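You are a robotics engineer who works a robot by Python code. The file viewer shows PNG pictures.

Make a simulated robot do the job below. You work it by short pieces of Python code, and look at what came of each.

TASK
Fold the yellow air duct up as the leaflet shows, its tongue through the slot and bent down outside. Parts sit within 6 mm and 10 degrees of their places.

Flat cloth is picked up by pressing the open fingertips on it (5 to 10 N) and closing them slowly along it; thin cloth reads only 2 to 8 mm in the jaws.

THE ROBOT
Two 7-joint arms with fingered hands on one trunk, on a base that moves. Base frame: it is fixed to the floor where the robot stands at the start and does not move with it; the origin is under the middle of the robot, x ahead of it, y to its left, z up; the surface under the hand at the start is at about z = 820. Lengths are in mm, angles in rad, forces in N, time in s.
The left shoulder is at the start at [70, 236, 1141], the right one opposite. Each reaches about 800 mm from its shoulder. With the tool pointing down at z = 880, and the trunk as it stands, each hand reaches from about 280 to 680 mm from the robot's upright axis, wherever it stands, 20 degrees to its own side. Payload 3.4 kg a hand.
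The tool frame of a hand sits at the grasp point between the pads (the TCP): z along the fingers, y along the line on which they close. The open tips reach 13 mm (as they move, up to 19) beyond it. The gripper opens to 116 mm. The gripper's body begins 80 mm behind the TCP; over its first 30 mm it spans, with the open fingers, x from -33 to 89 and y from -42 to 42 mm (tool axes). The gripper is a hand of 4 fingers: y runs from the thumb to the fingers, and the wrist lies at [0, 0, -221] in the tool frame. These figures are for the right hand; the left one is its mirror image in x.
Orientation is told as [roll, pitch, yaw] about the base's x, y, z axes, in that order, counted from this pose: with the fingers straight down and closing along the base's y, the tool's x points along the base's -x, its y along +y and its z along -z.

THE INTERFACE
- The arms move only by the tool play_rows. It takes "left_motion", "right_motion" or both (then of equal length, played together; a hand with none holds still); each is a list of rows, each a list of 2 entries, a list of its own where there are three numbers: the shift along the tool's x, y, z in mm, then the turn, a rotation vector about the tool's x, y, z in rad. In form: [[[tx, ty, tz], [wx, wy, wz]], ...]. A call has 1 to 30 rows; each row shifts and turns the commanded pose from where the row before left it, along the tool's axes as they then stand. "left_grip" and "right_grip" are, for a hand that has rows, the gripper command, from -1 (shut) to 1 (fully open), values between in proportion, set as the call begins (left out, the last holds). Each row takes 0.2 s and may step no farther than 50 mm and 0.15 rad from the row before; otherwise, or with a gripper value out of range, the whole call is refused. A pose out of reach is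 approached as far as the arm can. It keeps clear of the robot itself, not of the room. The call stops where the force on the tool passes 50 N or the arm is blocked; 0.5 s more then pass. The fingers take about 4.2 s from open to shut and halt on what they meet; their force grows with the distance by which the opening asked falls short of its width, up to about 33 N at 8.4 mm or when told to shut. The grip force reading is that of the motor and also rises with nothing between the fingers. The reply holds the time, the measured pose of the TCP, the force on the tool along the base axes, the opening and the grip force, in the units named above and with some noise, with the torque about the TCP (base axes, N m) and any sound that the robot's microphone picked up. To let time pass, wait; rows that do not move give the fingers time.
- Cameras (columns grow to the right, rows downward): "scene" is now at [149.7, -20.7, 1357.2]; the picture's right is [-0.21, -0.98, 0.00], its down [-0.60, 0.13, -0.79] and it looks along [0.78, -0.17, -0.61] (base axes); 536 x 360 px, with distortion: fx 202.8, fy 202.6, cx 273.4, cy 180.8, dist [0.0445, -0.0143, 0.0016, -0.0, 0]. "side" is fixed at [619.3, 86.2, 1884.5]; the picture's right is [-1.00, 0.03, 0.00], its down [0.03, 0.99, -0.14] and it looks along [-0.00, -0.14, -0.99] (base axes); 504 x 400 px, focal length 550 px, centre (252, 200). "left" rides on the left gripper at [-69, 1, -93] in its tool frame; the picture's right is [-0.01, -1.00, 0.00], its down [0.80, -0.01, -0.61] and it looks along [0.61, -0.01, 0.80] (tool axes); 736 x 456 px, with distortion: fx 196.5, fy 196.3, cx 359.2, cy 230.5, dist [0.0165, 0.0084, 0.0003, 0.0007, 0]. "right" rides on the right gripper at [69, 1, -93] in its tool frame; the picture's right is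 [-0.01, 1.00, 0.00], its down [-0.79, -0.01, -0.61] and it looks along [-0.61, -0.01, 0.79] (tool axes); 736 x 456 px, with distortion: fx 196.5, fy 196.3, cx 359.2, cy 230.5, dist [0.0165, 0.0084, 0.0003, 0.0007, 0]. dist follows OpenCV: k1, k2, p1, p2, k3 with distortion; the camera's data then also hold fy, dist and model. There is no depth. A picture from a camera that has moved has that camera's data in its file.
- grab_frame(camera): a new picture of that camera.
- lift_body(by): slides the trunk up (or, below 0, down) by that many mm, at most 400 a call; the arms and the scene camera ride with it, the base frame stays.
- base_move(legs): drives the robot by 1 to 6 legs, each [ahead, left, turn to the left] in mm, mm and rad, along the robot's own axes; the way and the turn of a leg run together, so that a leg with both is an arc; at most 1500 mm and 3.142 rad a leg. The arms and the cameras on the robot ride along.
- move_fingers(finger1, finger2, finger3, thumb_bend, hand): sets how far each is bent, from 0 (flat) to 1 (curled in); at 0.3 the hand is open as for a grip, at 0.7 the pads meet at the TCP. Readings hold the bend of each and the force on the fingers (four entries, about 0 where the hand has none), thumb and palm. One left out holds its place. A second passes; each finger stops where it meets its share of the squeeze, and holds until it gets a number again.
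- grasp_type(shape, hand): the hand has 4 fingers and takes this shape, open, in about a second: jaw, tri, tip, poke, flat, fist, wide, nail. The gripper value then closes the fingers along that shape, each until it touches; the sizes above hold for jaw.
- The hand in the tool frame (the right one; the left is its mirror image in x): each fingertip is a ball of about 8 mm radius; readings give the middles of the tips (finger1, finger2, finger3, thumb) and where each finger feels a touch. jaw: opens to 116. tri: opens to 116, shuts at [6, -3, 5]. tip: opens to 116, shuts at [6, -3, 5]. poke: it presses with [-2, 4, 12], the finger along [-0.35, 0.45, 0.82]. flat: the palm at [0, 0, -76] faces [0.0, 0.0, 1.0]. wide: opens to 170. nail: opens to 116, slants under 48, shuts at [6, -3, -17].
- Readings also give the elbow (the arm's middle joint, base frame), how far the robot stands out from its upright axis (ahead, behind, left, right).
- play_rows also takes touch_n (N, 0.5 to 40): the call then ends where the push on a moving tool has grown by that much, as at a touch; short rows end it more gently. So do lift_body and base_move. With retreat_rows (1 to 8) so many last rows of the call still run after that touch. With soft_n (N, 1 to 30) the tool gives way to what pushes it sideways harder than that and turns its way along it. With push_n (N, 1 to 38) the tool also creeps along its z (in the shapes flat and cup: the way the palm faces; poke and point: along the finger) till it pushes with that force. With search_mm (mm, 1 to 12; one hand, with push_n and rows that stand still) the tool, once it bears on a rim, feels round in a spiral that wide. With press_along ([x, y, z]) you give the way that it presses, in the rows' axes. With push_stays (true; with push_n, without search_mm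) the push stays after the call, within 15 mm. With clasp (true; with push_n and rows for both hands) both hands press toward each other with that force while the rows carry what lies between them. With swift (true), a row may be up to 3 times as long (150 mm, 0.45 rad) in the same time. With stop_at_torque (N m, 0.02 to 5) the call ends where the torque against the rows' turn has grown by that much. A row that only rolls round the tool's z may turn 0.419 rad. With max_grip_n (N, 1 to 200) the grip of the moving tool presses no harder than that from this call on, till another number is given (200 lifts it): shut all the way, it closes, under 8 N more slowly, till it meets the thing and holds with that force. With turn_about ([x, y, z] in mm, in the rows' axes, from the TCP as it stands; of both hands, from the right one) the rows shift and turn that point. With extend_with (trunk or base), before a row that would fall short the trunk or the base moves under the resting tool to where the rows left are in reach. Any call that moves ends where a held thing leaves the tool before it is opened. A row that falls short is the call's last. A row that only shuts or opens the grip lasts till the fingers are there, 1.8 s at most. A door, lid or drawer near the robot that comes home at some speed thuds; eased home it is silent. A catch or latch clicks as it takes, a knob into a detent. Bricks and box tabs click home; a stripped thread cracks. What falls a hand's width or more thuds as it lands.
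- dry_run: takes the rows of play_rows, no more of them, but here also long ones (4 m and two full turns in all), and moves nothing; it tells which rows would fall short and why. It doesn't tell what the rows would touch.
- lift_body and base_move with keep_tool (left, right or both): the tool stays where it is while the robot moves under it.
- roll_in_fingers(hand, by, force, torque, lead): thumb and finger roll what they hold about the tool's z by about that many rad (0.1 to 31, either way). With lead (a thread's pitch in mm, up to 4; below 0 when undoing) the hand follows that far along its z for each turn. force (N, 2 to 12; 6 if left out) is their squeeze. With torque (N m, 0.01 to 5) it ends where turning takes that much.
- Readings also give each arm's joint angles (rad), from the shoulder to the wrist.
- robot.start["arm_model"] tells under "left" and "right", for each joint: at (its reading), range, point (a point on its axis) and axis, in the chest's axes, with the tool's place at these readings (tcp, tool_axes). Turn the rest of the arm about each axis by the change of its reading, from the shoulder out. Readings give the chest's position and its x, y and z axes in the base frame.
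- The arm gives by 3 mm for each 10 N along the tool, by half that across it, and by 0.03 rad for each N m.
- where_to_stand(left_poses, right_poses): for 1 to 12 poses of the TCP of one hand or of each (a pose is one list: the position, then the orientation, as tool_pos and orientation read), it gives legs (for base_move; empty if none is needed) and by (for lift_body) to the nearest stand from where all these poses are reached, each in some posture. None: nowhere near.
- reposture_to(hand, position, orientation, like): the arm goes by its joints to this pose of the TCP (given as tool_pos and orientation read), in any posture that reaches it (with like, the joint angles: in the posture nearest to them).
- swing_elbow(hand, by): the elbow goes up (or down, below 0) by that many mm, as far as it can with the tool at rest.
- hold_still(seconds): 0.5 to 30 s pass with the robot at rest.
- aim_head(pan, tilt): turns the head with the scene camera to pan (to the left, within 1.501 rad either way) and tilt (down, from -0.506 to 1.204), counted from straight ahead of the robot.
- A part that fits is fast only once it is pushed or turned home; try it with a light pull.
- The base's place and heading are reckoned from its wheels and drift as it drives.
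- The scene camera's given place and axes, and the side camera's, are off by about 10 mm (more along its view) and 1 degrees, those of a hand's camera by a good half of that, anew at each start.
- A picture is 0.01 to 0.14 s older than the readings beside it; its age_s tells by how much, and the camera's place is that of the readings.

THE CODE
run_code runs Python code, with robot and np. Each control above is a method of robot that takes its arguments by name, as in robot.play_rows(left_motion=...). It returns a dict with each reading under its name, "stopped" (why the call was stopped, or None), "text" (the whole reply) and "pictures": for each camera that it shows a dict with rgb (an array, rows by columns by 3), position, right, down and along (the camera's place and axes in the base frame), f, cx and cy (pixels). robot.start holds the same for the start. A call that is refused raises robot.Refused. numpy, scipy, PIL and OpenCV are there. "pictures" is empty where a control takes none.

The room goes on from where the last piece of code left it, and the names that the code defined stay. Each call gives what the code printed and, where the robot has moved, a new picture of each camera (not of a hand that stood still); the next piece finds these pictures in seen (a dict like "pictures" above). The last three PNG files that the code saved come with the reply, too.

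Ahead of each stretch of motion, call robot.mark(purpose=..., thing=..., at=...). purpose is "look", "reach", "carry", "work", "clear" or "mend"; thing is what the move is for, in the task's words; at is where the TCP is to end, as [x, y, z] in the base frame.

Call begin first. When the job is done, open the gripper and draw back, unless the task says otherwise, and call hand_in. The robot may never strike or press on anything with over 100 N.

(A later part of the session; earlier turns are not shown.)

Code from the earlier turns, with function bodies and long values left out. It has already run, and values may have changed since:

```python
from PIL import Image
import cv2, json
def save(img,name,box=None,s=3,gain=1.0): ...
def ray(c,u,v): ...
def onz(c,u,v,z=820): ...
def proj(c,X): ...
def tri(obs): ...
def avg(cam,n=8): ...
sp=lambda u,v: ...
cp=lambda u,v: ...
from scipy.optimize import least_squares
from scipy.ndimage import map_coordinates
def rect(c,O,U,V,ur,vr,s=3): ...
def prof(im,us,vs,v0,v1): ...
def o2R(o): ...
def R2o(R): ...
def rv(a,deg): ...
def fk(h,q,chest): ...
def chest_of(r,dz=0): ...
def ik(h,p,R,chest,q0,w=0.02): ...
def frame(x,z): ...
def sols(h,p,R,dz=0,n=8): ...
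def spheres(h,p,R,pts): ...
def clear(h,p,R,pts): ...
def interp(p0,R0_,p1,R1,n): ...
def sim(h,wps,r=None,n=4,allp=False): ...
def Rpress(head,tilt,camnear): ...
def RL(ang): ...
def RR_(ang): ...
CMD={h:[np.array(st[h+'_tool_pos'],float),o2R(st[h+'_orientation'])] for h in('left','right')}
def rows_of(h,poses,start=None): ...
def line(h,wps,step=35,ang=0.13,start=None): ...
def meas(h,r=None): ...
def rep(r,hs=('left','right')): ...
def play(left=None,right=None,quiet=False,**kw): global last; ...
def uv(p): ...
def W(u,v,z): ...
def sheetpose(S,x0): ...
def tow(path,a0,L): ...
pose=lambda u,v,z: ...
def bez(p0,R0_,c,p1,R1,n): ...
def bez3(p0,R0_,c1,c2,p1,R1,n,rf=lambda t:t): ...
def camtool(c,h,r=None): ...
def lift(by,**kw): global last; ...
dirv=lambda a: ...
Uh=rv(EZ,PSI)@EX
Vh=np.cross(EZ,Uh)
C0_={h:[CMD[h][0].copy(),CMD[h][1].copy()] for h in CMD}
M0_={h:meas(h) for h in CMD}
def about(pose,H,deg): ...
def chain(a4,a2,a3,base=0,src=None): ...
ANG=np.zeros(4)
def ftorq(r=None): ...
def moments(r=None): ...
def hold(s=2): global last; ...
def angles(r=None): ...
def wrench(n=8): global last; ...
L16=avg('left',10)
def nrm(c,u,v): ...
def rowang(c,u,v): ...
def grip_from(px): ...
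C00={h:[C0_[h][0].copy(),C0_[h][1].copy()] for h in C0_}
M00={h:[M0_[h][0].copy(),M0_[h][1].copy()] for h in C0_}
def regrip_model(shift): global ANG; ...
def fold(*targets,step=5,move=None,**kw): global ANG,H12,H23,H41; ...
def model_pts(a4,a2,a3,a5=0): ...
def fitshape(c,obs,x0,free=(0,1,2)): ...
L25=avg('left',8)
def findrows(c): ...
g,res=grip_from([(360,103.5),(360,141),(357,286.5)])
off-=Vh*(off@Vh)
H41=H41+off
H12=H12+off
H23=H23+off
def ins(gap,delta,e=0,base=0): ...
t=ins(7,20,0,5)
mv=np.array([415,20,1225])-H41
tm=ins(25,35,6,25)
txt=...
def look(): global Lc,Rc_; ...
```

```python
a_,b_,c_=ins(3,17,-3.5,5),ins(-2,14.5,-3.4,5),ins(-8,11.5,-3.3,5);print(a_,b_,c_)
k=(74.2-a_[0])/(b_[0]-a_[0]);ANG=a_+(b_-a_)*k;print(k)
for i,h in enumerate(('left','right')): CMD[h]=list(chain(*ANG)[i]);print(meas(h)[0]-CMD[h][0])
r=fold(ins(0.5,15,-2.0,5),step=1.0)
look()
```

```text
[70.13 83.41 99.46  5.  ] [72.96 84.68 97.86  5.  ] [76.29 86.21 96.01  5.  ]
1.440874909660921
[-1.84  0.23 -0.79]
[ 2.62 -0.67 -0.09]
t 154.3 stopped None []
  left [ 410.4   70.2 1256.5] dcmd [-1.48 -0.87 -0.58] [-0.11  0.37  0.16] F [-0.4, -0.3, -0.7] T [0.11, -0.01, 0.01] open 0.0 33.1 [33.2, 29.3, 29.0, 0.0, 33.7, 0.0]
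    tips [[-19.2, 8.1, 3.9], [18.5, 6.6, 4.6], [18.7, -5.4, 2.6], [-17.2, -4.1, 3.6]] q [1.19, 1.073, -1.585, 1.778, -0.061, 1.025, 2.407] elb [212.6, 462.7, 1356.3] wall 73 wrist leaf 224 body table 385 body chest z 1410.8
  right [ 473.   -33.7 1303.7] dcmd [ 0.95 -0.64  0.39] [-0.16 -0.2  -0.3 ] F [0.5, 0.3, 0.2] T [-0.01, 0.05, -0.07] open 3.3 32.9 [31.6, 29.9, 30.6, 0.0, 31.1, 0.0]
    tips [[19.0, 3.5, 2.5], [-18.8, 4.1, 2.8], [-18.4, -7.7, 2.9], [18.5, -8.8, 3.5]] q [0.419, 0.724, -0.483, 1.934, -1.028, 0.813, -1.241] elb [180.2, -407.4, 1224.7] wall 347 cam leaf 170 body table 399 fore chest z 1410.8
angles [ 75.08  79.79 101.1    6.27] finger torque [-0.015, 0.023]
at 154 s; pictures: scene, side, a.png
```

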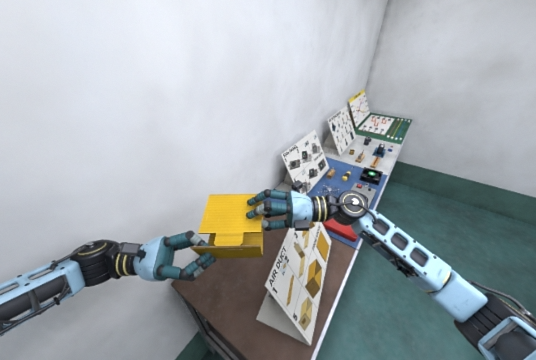

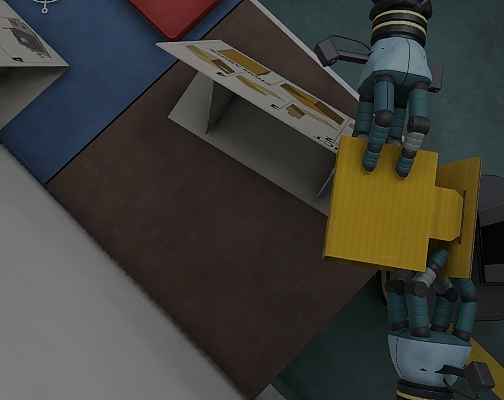

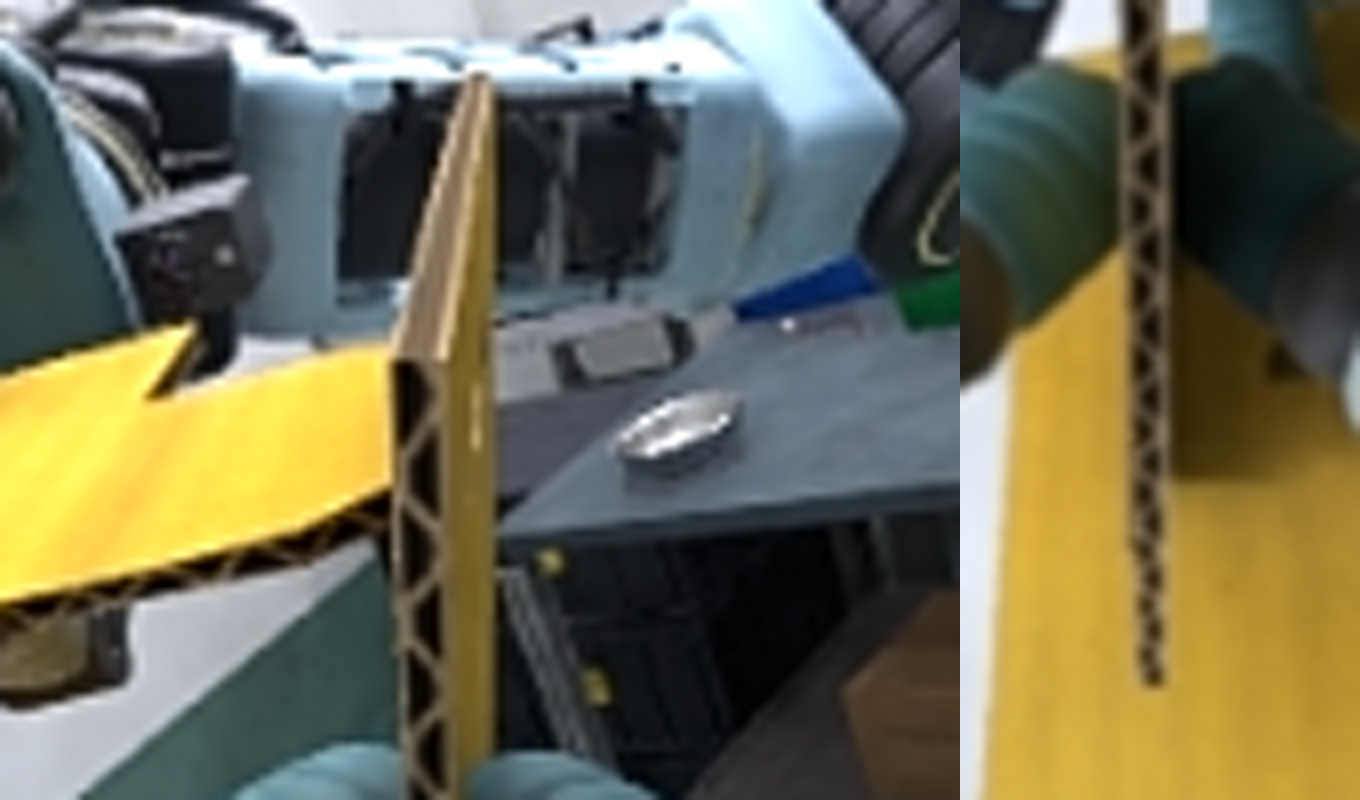

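```python
A0=ANG.copy()
r=fold(ins(-4,13,-1.7,5),ins(-9,10.5,-1.7,5),step=0.9,touch_n=3)
look()
```

```text
t 155.7 stopped stopped in row 4 (left hand): the force on the tool changed by as much as was asked; the commanded pose now lies on the row's line, as far along as the tool got []
  left [ 411.9   69.7 1256.1] dcmd [0. 0. 0.] [0. 0. 0.] F [-2.6, 1.5, -0.2] T [-0.03, -0.13, -0.01] open 0.0 33.0 [32.1, 29.5, 28.1, 0.1, 36.1, 0.0]
    tips [[-19.2, 8.1, 3.9], [18.5, 6.6, 4.6], [18.7, -5.4, 2.6], [-17.2, -4.1, 3.6]] q [1.194, 1.073, -1.588, 1.775, -0.056, 1.028, 2.433] elb [213.0, 464.2, 1354.1] wall 72 wrist leaf 223 body table 384 body chest z 1410.8
  right [ 472.9  -33.8 1304. ] dcmd [0. 0. 0.] [0. 0. 0.] F [2.2, -1.0, 0.0] T [-0.04, 0.02, -0.19] open 3.3 33.2 [32.1, 29.6, 30.2, 0.0, 31.5, 0.1]
    tips [[19.0, 3.5, 2.5], [-19.7, 4.4, 3.9], [-18.4, -7.7, 2.9], [18.5, -8.8, 3.5]] q [0.417, 0.73, -0.485, 1.941, -1.031, 0.803, -1.225] elb [182.5, -408.4, 1229.8] wall 347 cam leaf 171 body table 400 fore chest z 1410.8
angles [76.78 80.09 99.95  6.48] finger torque [-0.103, 0.023]
at 156 s; pictures: scene, side, a.png
```

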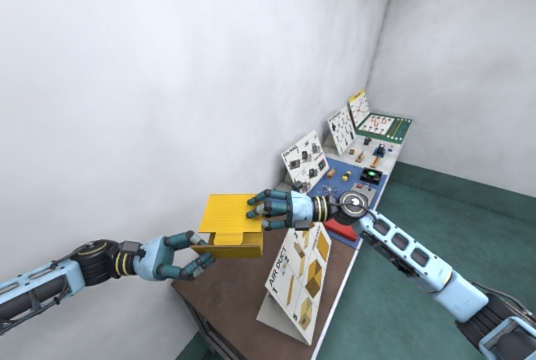

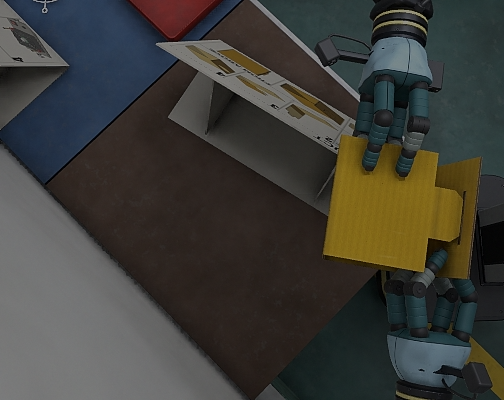

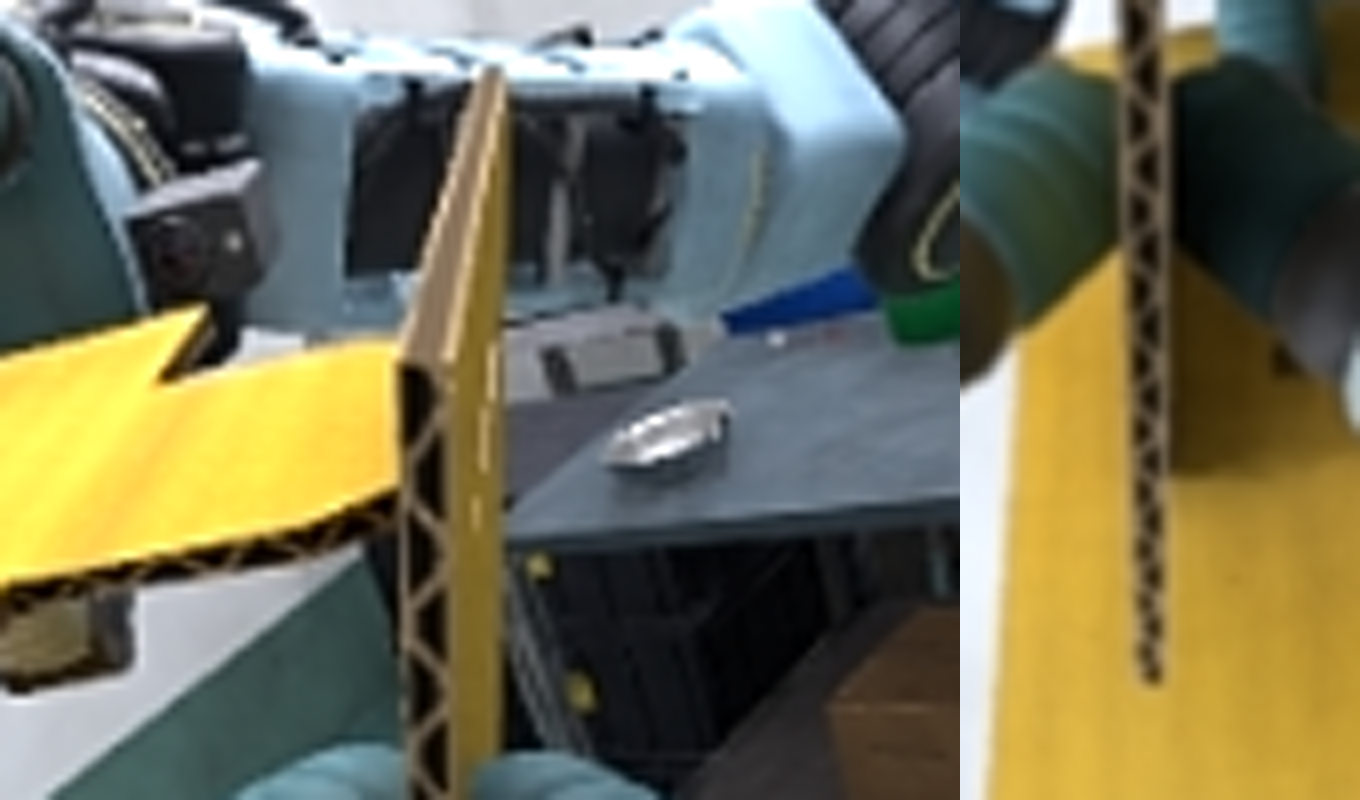

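```python
Sx=avg('side',16);Cx=avg('scene',16);Rx=avg('right',24);Lx=avg('left',16)
def z(im,box,s,g=1.,lo=0):
    return cv2.resize(np.clip((im[box[1]:box[3],box[0]:box[2]]-lo)*g,0,255).astype(np.uint8),None,fx=s,fy=s,interpolation=cv2.INTER_CUBIC)
Image.fromarray(np.hstack([z(Sx['rgb'],(425,178,485,258),10,2.0),z(Cx['rgb'],(195,200,265,280),10,1.2)])).save('a.png')
Image.fromarray(z(Rx['rgb'],(338,250,388,320),14,1.7)).save('b.png')
Image.fromarray(z(Lx['rgb'],(260,95,380,215),10,1.15)).save('c.png')
np.set_printoptions(precision=0)
for row in(266,272,278,284,290,296,304): print(row,Rx['rgb'][row-1:row+2,352:370,0].mean(0),Rx['rgb'][row-1:row+2,354:366,2].mean(0))
np.set_printoptions(precision=2)
```

```text
266 [172. 169. 161. 124.  63.  24.  41.  74.  81.  52.  43.  46.  48.  48.  45.  41.  32.  26.] [61. 52. 22.  2. 24. 53. 54. 20.  7.  7.  9. 10.]
272 [167. 164. 159. 133.  89.  56.  38.  43.  73.  52.  44.  47.  50.  52.  53.  53.  52.  53.] [55. 53. 40. 29. 20. 23. 48. 21.  6.  6.  7.  8.]
278 [166. 163. 158. 141. 100.  64.  45.  50.  81.  56.  43.  46.  49.  51.  52.  54.  55.  56.] [52. 58. 46. 34. 24. 29. 54. 24.  6.  6.  7.  7.]
284 [167. 164. 163. 151.  99.  48.  58.  87.  99.  55.  46.  51.  54.  56.  58.  59.  61.  63.] [53. 63. 42. 15. 33. 62. 71. 23.  8.  8.  8.  9.]
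290 [173. 169. 166. 159. 120.  68.  62.  87. 113. 114. 108. 106. 107. 108. 109. 111. 110. 110.] [53. 66. 56. 30. 35. 56. 69. 54. 38. 32. 32. 32.]
296 [177. 173. 171. 165. 137.  94.  63.  65. 112. 153. 155. 154. 153. 151. 148. 146. 144. 143.] [56. 67. 67. 51. 34. 31. 56. 69. 54. 47. 46. 44.]
304 [177. 172. 169. 166. 143.  97.  74.  95. 131. 159. 161. 159. 159. 159. 158. 155. 154. 154.] [50. 60. 63. 46. 38. 56. 69. 68. 51. 44. 42. 43.]
at 156 s; pictures: a.png, b.png, c.png
```

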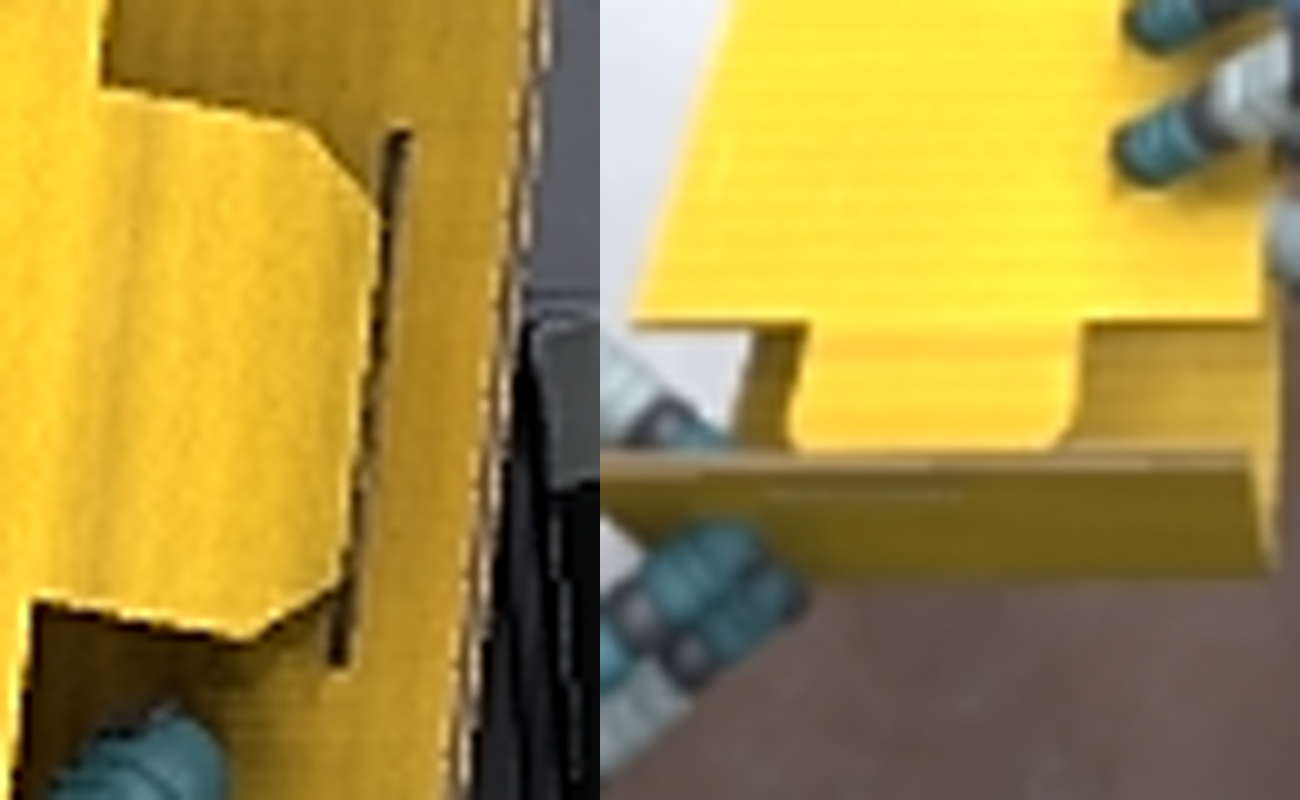

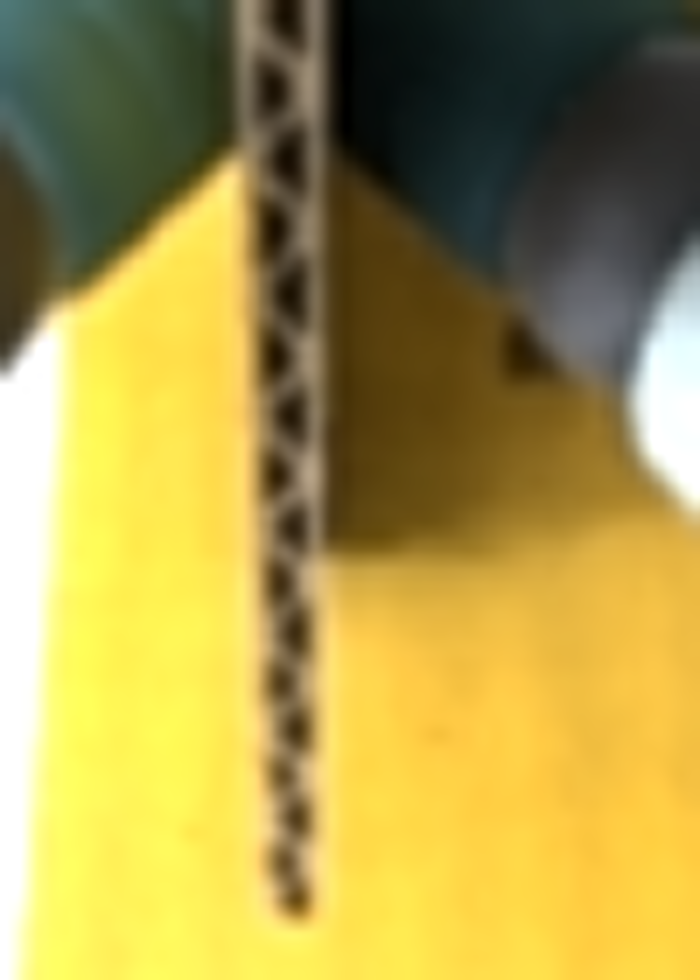

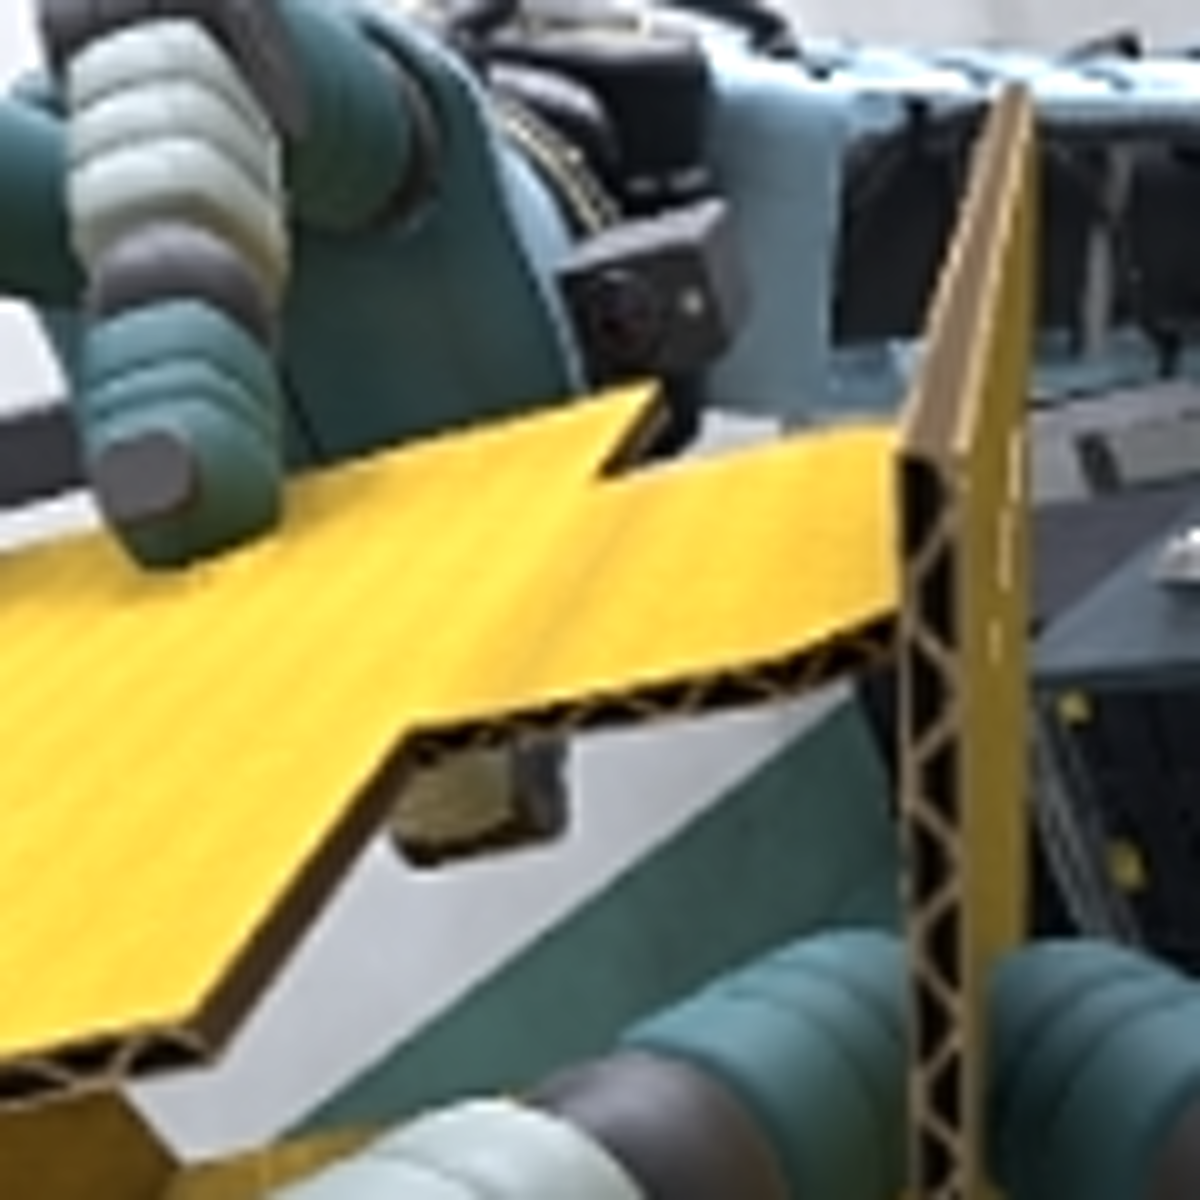

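```python
a=np.array([425+39.8-.5,178+13.2-.5]);b=np.array([425+33.8-.5,178+66.3-.5]);d=(b-a)/np.linalg.norm(b-a);n=np.array([d[1],-d[0]])
ts=np.arange(-4,4.1,.5);np.set_printoptions(precision=0);print(ts*2)
for t0,t1 in((1,4),(10,18),(18,28),(28,36),(36,44),(50,52.5)):
    P_=a+np.arange(t0,t1,.25)[:,None,None]*d+ts[None,:,None]*n
    print(t0,map_coordinates(Sx['rgb'][...,0],[P_[...,1],P_[...,0]],order=1).mean(0))
np.set_printoptions(precision=2)
rr=ray(Sx,*((a+b)/2));print('ray',rr@Uh,rr[2],np.degrees(np.arctan2(-rr@Uh,-rr[2])))
```

```text
[-8. -7. -6. -5. -4. -3. -2. -1.  0.  1.  2.  3.  4.  5.  6.  7.  8.]
1 [71. 71. 71. 72. 72. 59. 46. 34. 27. 41. 57. 73. 87. 89. 90. 92. 94.]
10 [102. 102. 103. 103. 104. 106.  97.  68.  42.  44.  62.  76.  83.  84.  84.  85.  87.]
18 [105. 104. 105. 106. 109. 112. 102.  73.  48.  47.  57.  70.  81.  83.  83.  84.  85.]
28 [104. 103. 102. 102. 105. 108. 100.  75.  55.  55.  60.  66.  75.  80.  82.  83.  84.]
36 [103. 104. 104. 102. 103. 104.  95.  70.  51.  52.  61.  69.  76.  80.  81.  82.  84.]
50 [44. 46. 48. 51. 53. 51. 34. 19. 25. 33. 57. 78. 82. 84. 85. 87. 89.]
ray -0.338036819881803 -0.9286664966350234 20.00162661253722
at 156 s; pictures: none, as the robot has not moved
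```

```python
b_=ins(-4,13,-1.7,5);k=(75.3-A0[0])/(b_[0]-A0[0]);print(k);ANG=A0+(b_-A0)*k
for i,h in enumerate(('left','right')): CMD[h]=list(chain(*ANG)[i]);print(meas(h)[0]-CMD[h][0])
r=fold(ins(-0.5,13.5,-1.2,5),ins(-0.5,13,0.2,5),step=1.5)
def look2():
    Sx=avg('side',12);Rx=avg('right',12);Lx=avg('left',10)
    Image.fromarray(np.hstack([z(Sx['rgb'],(440,178,485,258),10,2.0),z(Rx['rgb'],(338,245,378,325),10,1.5),z(Lx['rgb'],(325,100,385,180),10,1.15)])).save('a.png')
look2()
```

```text
0.9186179672630501
[-1.16 -1.17 -1.39]
[ 2.45 -1.02  0.38]
t 156.7 stopped None []
  left [ 412.6   71.1 1256. ] dcmd [-1.23  0.36 -1.74] [0.12 0.34 0.19] F [0.4, -0.6, 0.1] T [0.09, -0.05, 0.06] open 0.0 32.9 [32.9, 29.8, 28.2, 0.0, 33.9, 0.0]
    tips [[-19.2, 8.1, 3.9], [18.5, 6.6, 4.6], [18.7, -5.4, 2.6], [-17.2, -4.1, 3.6]] q [1.203, 1.073, -1.595, 1.773, -0.058, 1.025, 2.47] elb [214.4, 461.3, 1354.8] wall 71 wrist leaf 224 body table 385 body chest z 1410.8
  right [ 477.2  -33.6 1305.3] dcmd [ 2.47 -0.08  0.88] [-0.02 -0.05 -0.29] F [-0.1, 1.6, 1.0] T [-0.04, 0.05, -0.15] open 3.3 33.3 [32.1, 29.3, 30.6, 0.0, 30.8, 0.1]
    tips [[19.0, 3.5, 2.5], [-19.5, 3.1, 2.5], [-18.4, -7.7, 2.9], [18.5, -8.8, 3.5]] q [0.435, 0.717, -0.489, 1.916, -1.021, 0.817, -1.216] elb [183.3, -407.4, 1226.6] wall 343 cam leaf 171 body table 399 fore chest z 1410.8
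angles [ 79.52  75.37 102.92   7.21] finger torque [-0.049, 0.049]
at 157 s; pictures: scene, right, side, a.png
```

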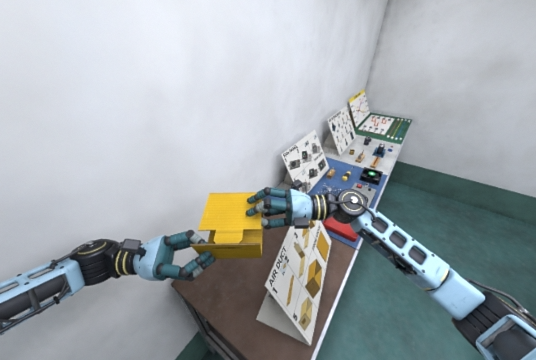

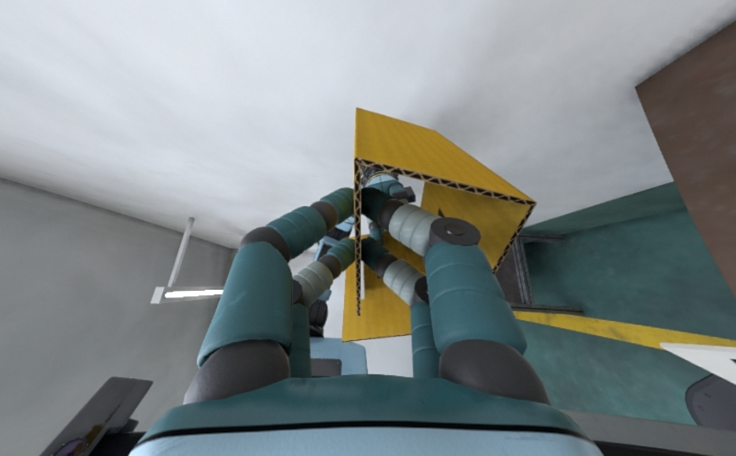

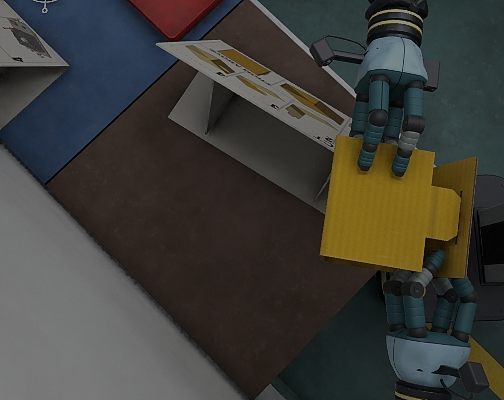

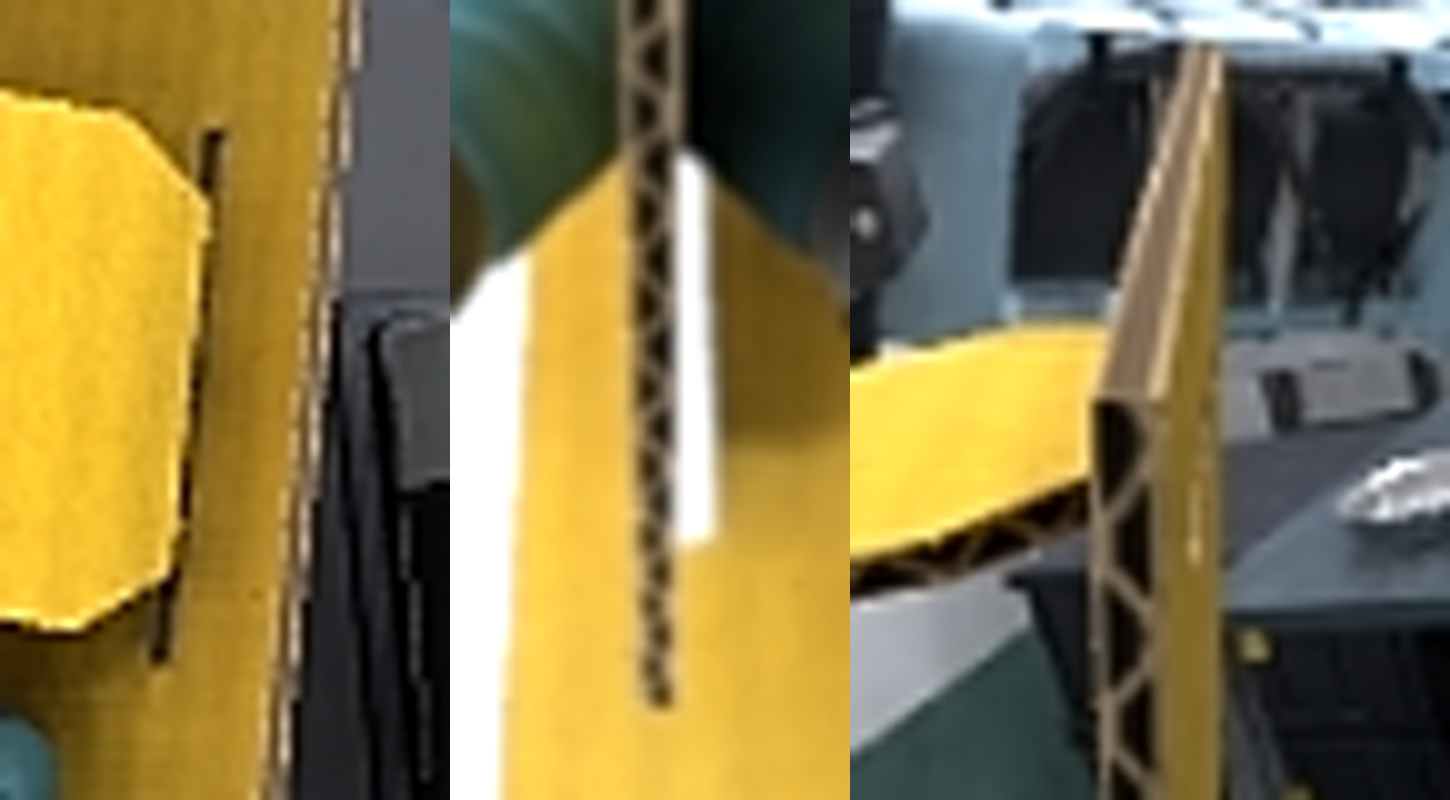

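```python
p,R=CMD['right']
# tool -x: toward the tongue, tool +y: down
ps=line('right',[(p+R@[-2.5,0.8,0],R),(p+R@[-4.0,2.8,0],R)],step=0.6)
r=play(right=ps);rep(r,['left']);look2()
```

```text
t 159.1 stopped None []
  right [ 473.3  -32.2 1302.7] dcmd [2.23 0.67 1.44] [ 0.08 -0.19 -0.39] F [0.9, 1.4, 0.3] T [-0.02, 0.08, -0.15] open 3.3 33.1 [31.7, 29.5, 30.1, 0.0, 31.3, 0.1]
    tips [[19.0, 3.5, 2.5], [-19.5, 4.2, 3.6], [-18.4, -7.7, 2.9], [18.5, -8.8, 3.5]] q [0.415, 0.721, -0.485, 1.93, -1.023, 0.81, -1.227] elb [176.6, -408.0, 1226.9] wall 346 cam leaf 169 body table 397 fore chest z 1410.8
t 159.1 stopped None []
  left [ 412.4   71.2 1255.8] dcmd [-1.43  0.46 -1.94] [0.16 0.56 0.37] F [-1.1, -1.3, -0.9] T [0.12, -0.02, 0.01] open 0.0 32.7 [33.4, 29.0, 28.8, 0.0, 33.8, 0.1]
    tips [[-19.2, 8.1, 3.9], [18.5, 6.6, 4.6], [18.7, -5.4, 2.6], [-17.2, -4.1, 3.6]] q [1.203, 1.073, -1.595, 1.773, -0.058, 1.026, 2.471] elb [214.4, 461.3, 1354.8] wall 71 wrist leaf 224 body table 384 body chest z 1410.8
at 159 s; pictures: scene, right, side, a.png
```

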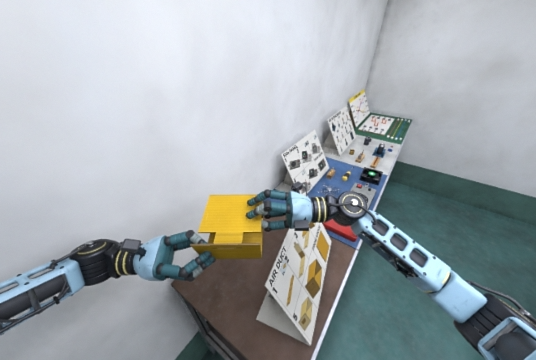

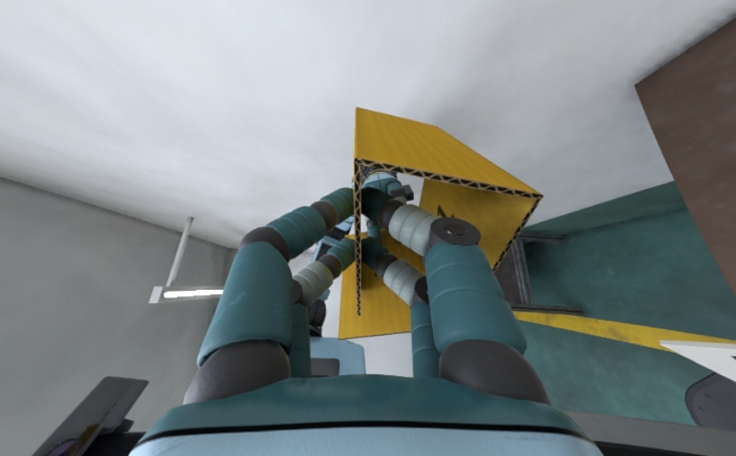

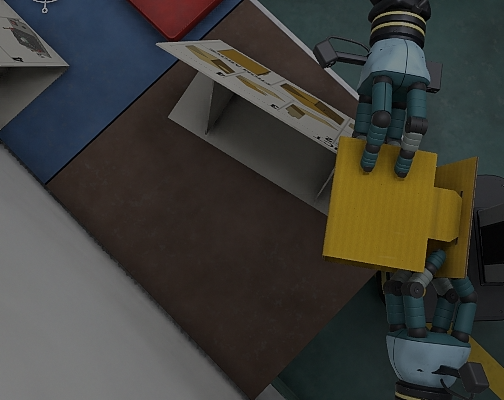

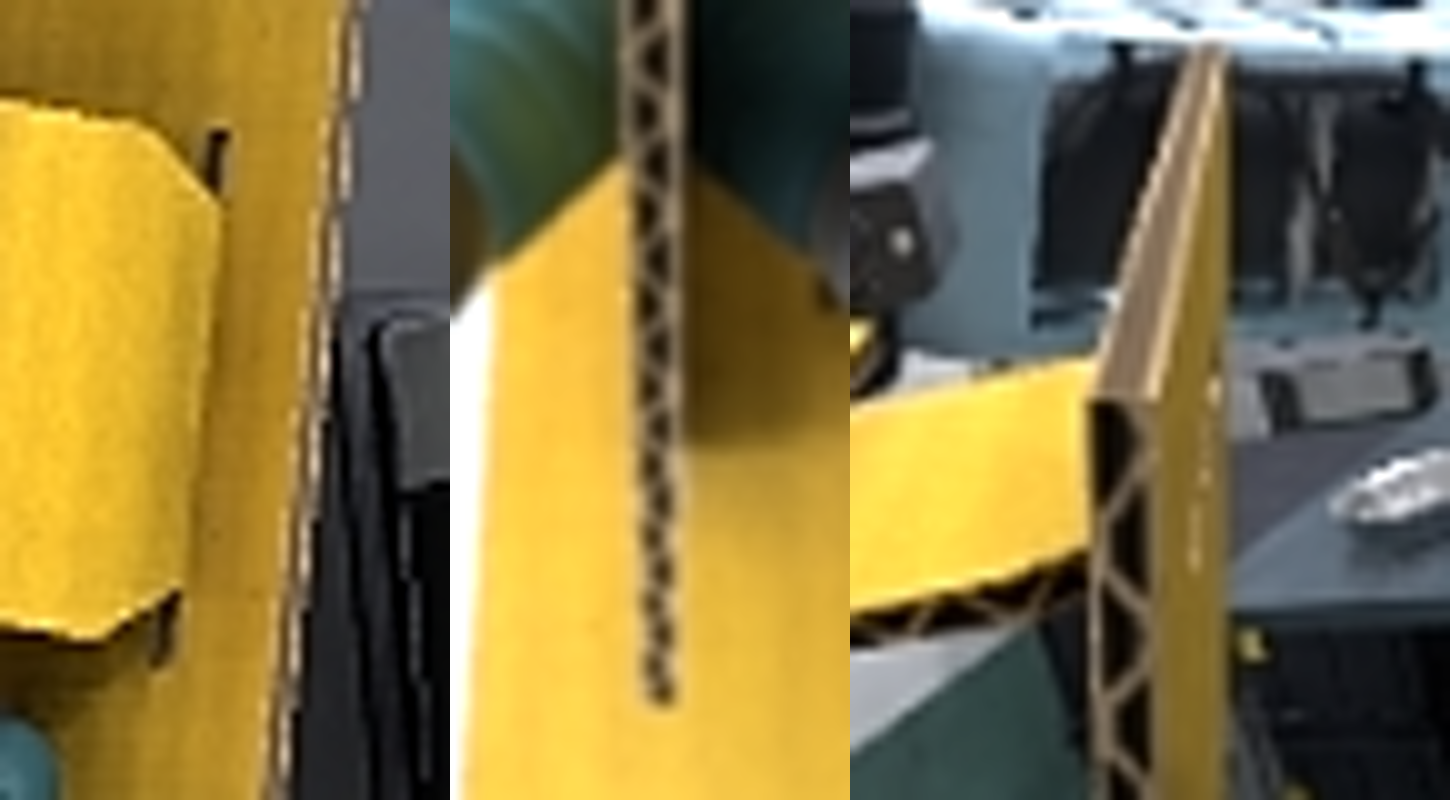

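```python
p,R=CMD['right']
ps=line('right',[(p+R@[-5,0.5,0],R)],step=0.8)
r=play(right=ps,touch_n=4);rep(r,['left']);look2()
```

```text
t 160.9 stopped None []
  right [ 468.6  -32.3 1301.4] dcmd [ 2.39 -0.28  1.1 ] [ 0.08 -0.19 -0.39] F [0.7, 1.1, 0.7] T [-0.04, 0.03, -0.16] open 3.3 33.2 [31.7, 29.5, 30.2, 0.0, 31.2, 0.0]
    tips [[19.0, 3.5, 2.5], [-19.5, 4.2, 3.6], [-18.4, -7.7, 2.9], [18.5, -8.8, 3.5]] q [0.401, 0.728, -0.483, 1.948, -1.025, 0.799, -1.225] elb [177.7, -406.9, 1224.6] wall 349 cam leaf 168 body table 397 fore chest z 1410.8
t 160.9 stopped None []
  left [ 412.3   71.2 1255.8] dcmd [-1.53  0.46 -1.94] [0.16 0.56 0.37] F [0.1, -1.3, -0.2] T [0.12, -0.05, 0.02] open 0.0 32.9 [33.3, 29.0, 28.6, 0.0, 34.0, 0.0]
    tips [[-19.2, 8.1, 3.9], [18.5, 6.6, 4.6], [18.7, -5.4, 2.6], [-17.2, -4.1, 3.6]] q [1.203, 1.073, -1.595, 1.773, -0.058, 1.026, 2.471] elb [214.4, 461.3, 1354.8] wall 71 wrist leaf 224 body table 384 body chest z 1410.8
at 161 s; pictures: scene, right, side, a.png
```

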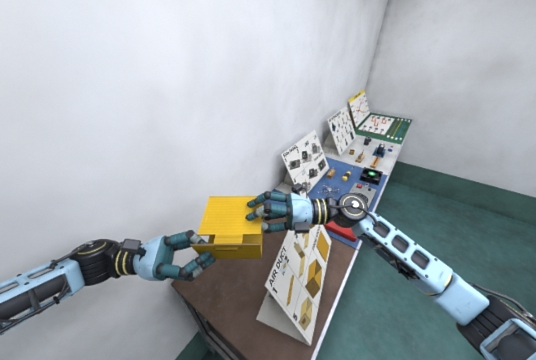

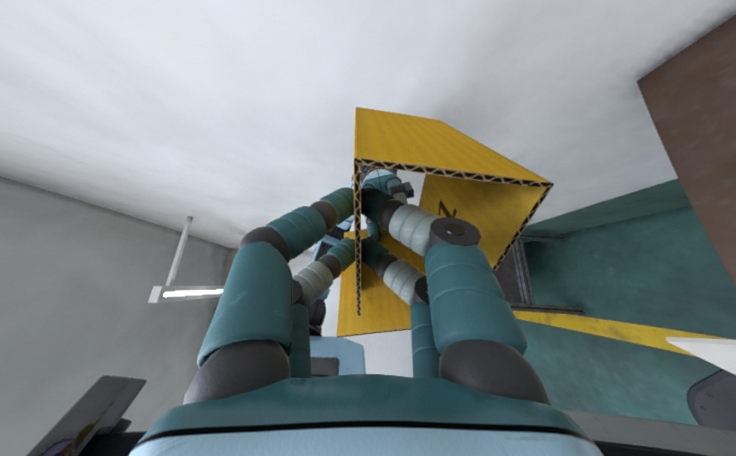

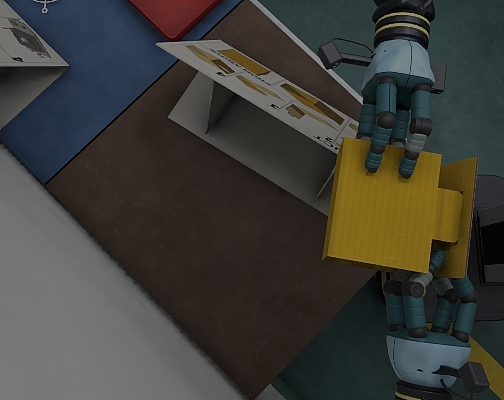

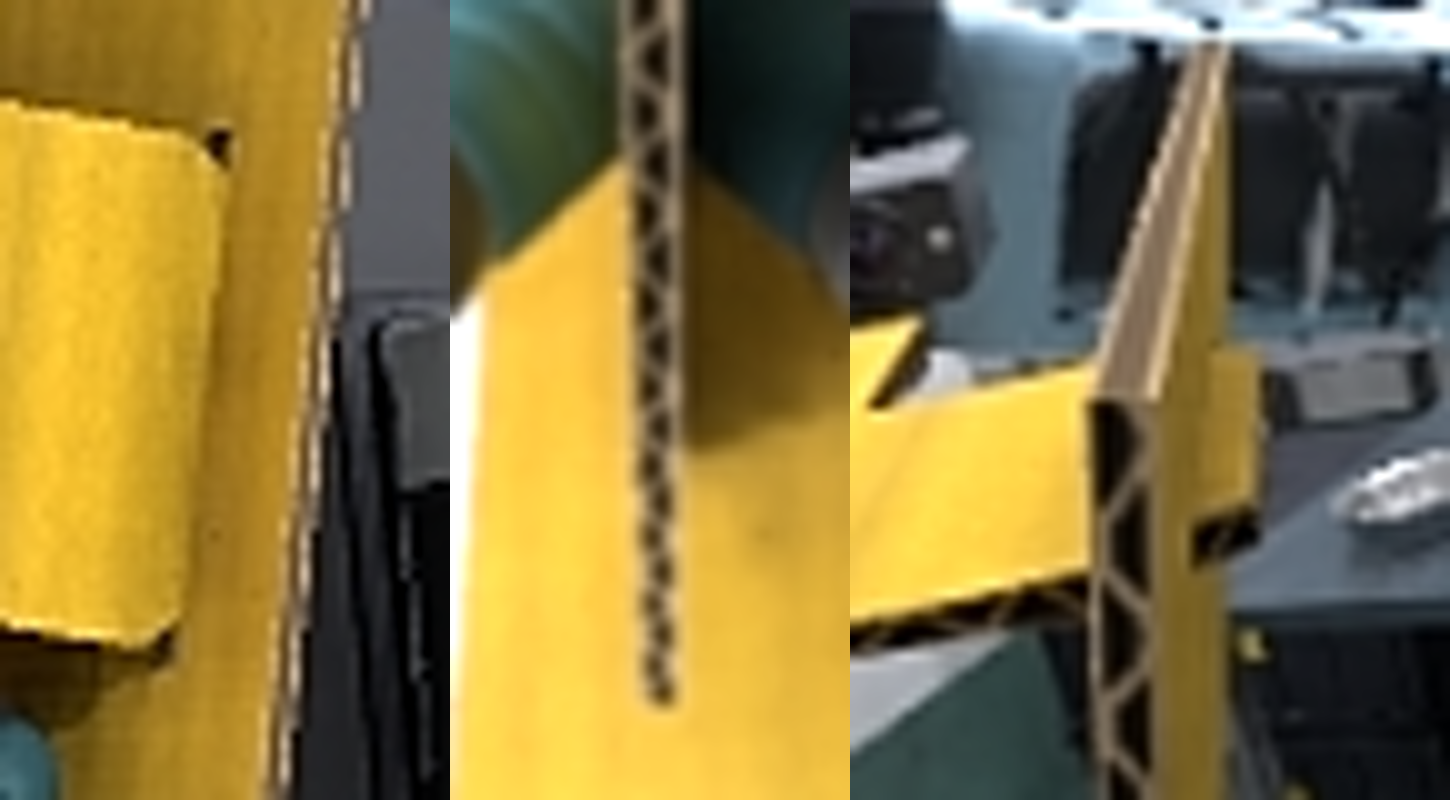

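```python
regrip_model(g[0])
off=CMD['left'][0]-chain(*ANG)[0][0];off-=Vh*(off@Vh)
H41=H41+off;H12=H12+off;H23=H23+off
for D_ in(C0_,M0_,C00,M00):
    for h in D_: D_[h][0]=D_[h][0]+off
print(ANG,ins(-9.5,13,-3.2),[CMD[h][0]-chain(*ANG)[i][0] for i,h in enumerate(('left','right'))])
A0=ANG.copy();tg=[ins(-20,7.5,-3.0,1),ins(-33,1,-2.8,0)];print(tg)
r=fold(*tg,step=1.3,touch_n=5);print(r['text'][-300:]);look2()
```

```text
dv 2.3178953641568505 ANG [74.43 89.71 92.86  2.77] offset [0. 0. 0.]
[74.43 89.71 92.86  2.77] [74.49 89.06 93.45  0.  ] [array([0., 0., 0.]), array([0.01, 0.03, 0.  ])]
[array([80.65, 91.32, 90.53,  1.  ]), array([87.62, 94.61, 86.76,  0.  ])]
t 163.5 stopped None []
  left [ 421.8   69.3 1259.1] dcmd [-1.26  0.16 -0.07] [-0.22  0.37  0.38] F [-2.3, -0.8, -1.1] T [0.13, -0.16, -0.04] open 0.0 32.9 [32.2, 29.9, 28.0, 0.1, 36.0, 0.0]
    tips [[-18.6, 7.2, 4.1], [18.5, 6.6, 4.6], [18.7, -5.4, 2.6], [-17.2, -4.1, 3.6]] q [1.248, 1.045, -1.639, 1.738, -0.023, 1.035, 2.731] elb [223.9, 453.8, 1357.0] wall 67 wrist leaf 225 body table 387 body chest z 1410.8
  right [ 466.8  -32.  1297.6] dcmd [ 3.43 -0.44 -0.61] [-0.38  0.13 -0.47] F [4.1, 0.2, 0.9] T [-0.03, 0.1, -0.23] open 3.3 32.7 [32.6, 28.3, 30.5, 0.0, 31.1, 0.0]
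    tips [[19.0, 3.5, 2.5], [-18.7, 4.2, 3.3], [-18.4, -7.7, 2.9], [18.5, -8.8, 3.5]] q [0.4, 0.745, -0.496, 1.957, -1.016, 0.785, -1.159] elb [173.2, -410.6, 1227.1] wall 350 cam leaf 165 body table 398 fore chest z 1410.8
angles [88.48 90.73 90.45  0.25] finger torque [-0.108, 0.07]
e tool's z of: [5.585, -1.92]
trunk travel left (down, up): [-918.0, 22.0]
robot x, y, heading: [1.4, -0.7, 0.003]
stands out: [539.0, 263.0, 525.0, 488.0]
chest position: [2.6, 0.7, 1410.8]
chest axes: [[1.0, 0.0, -0.0024], [0.0, 1.0, -0.0002], [0.0024, 0.0002, 1.0]]
head pan, tilt: [-0.211, 0.653]
at 164 s; pictures: scene, right, left, side, a.png
```

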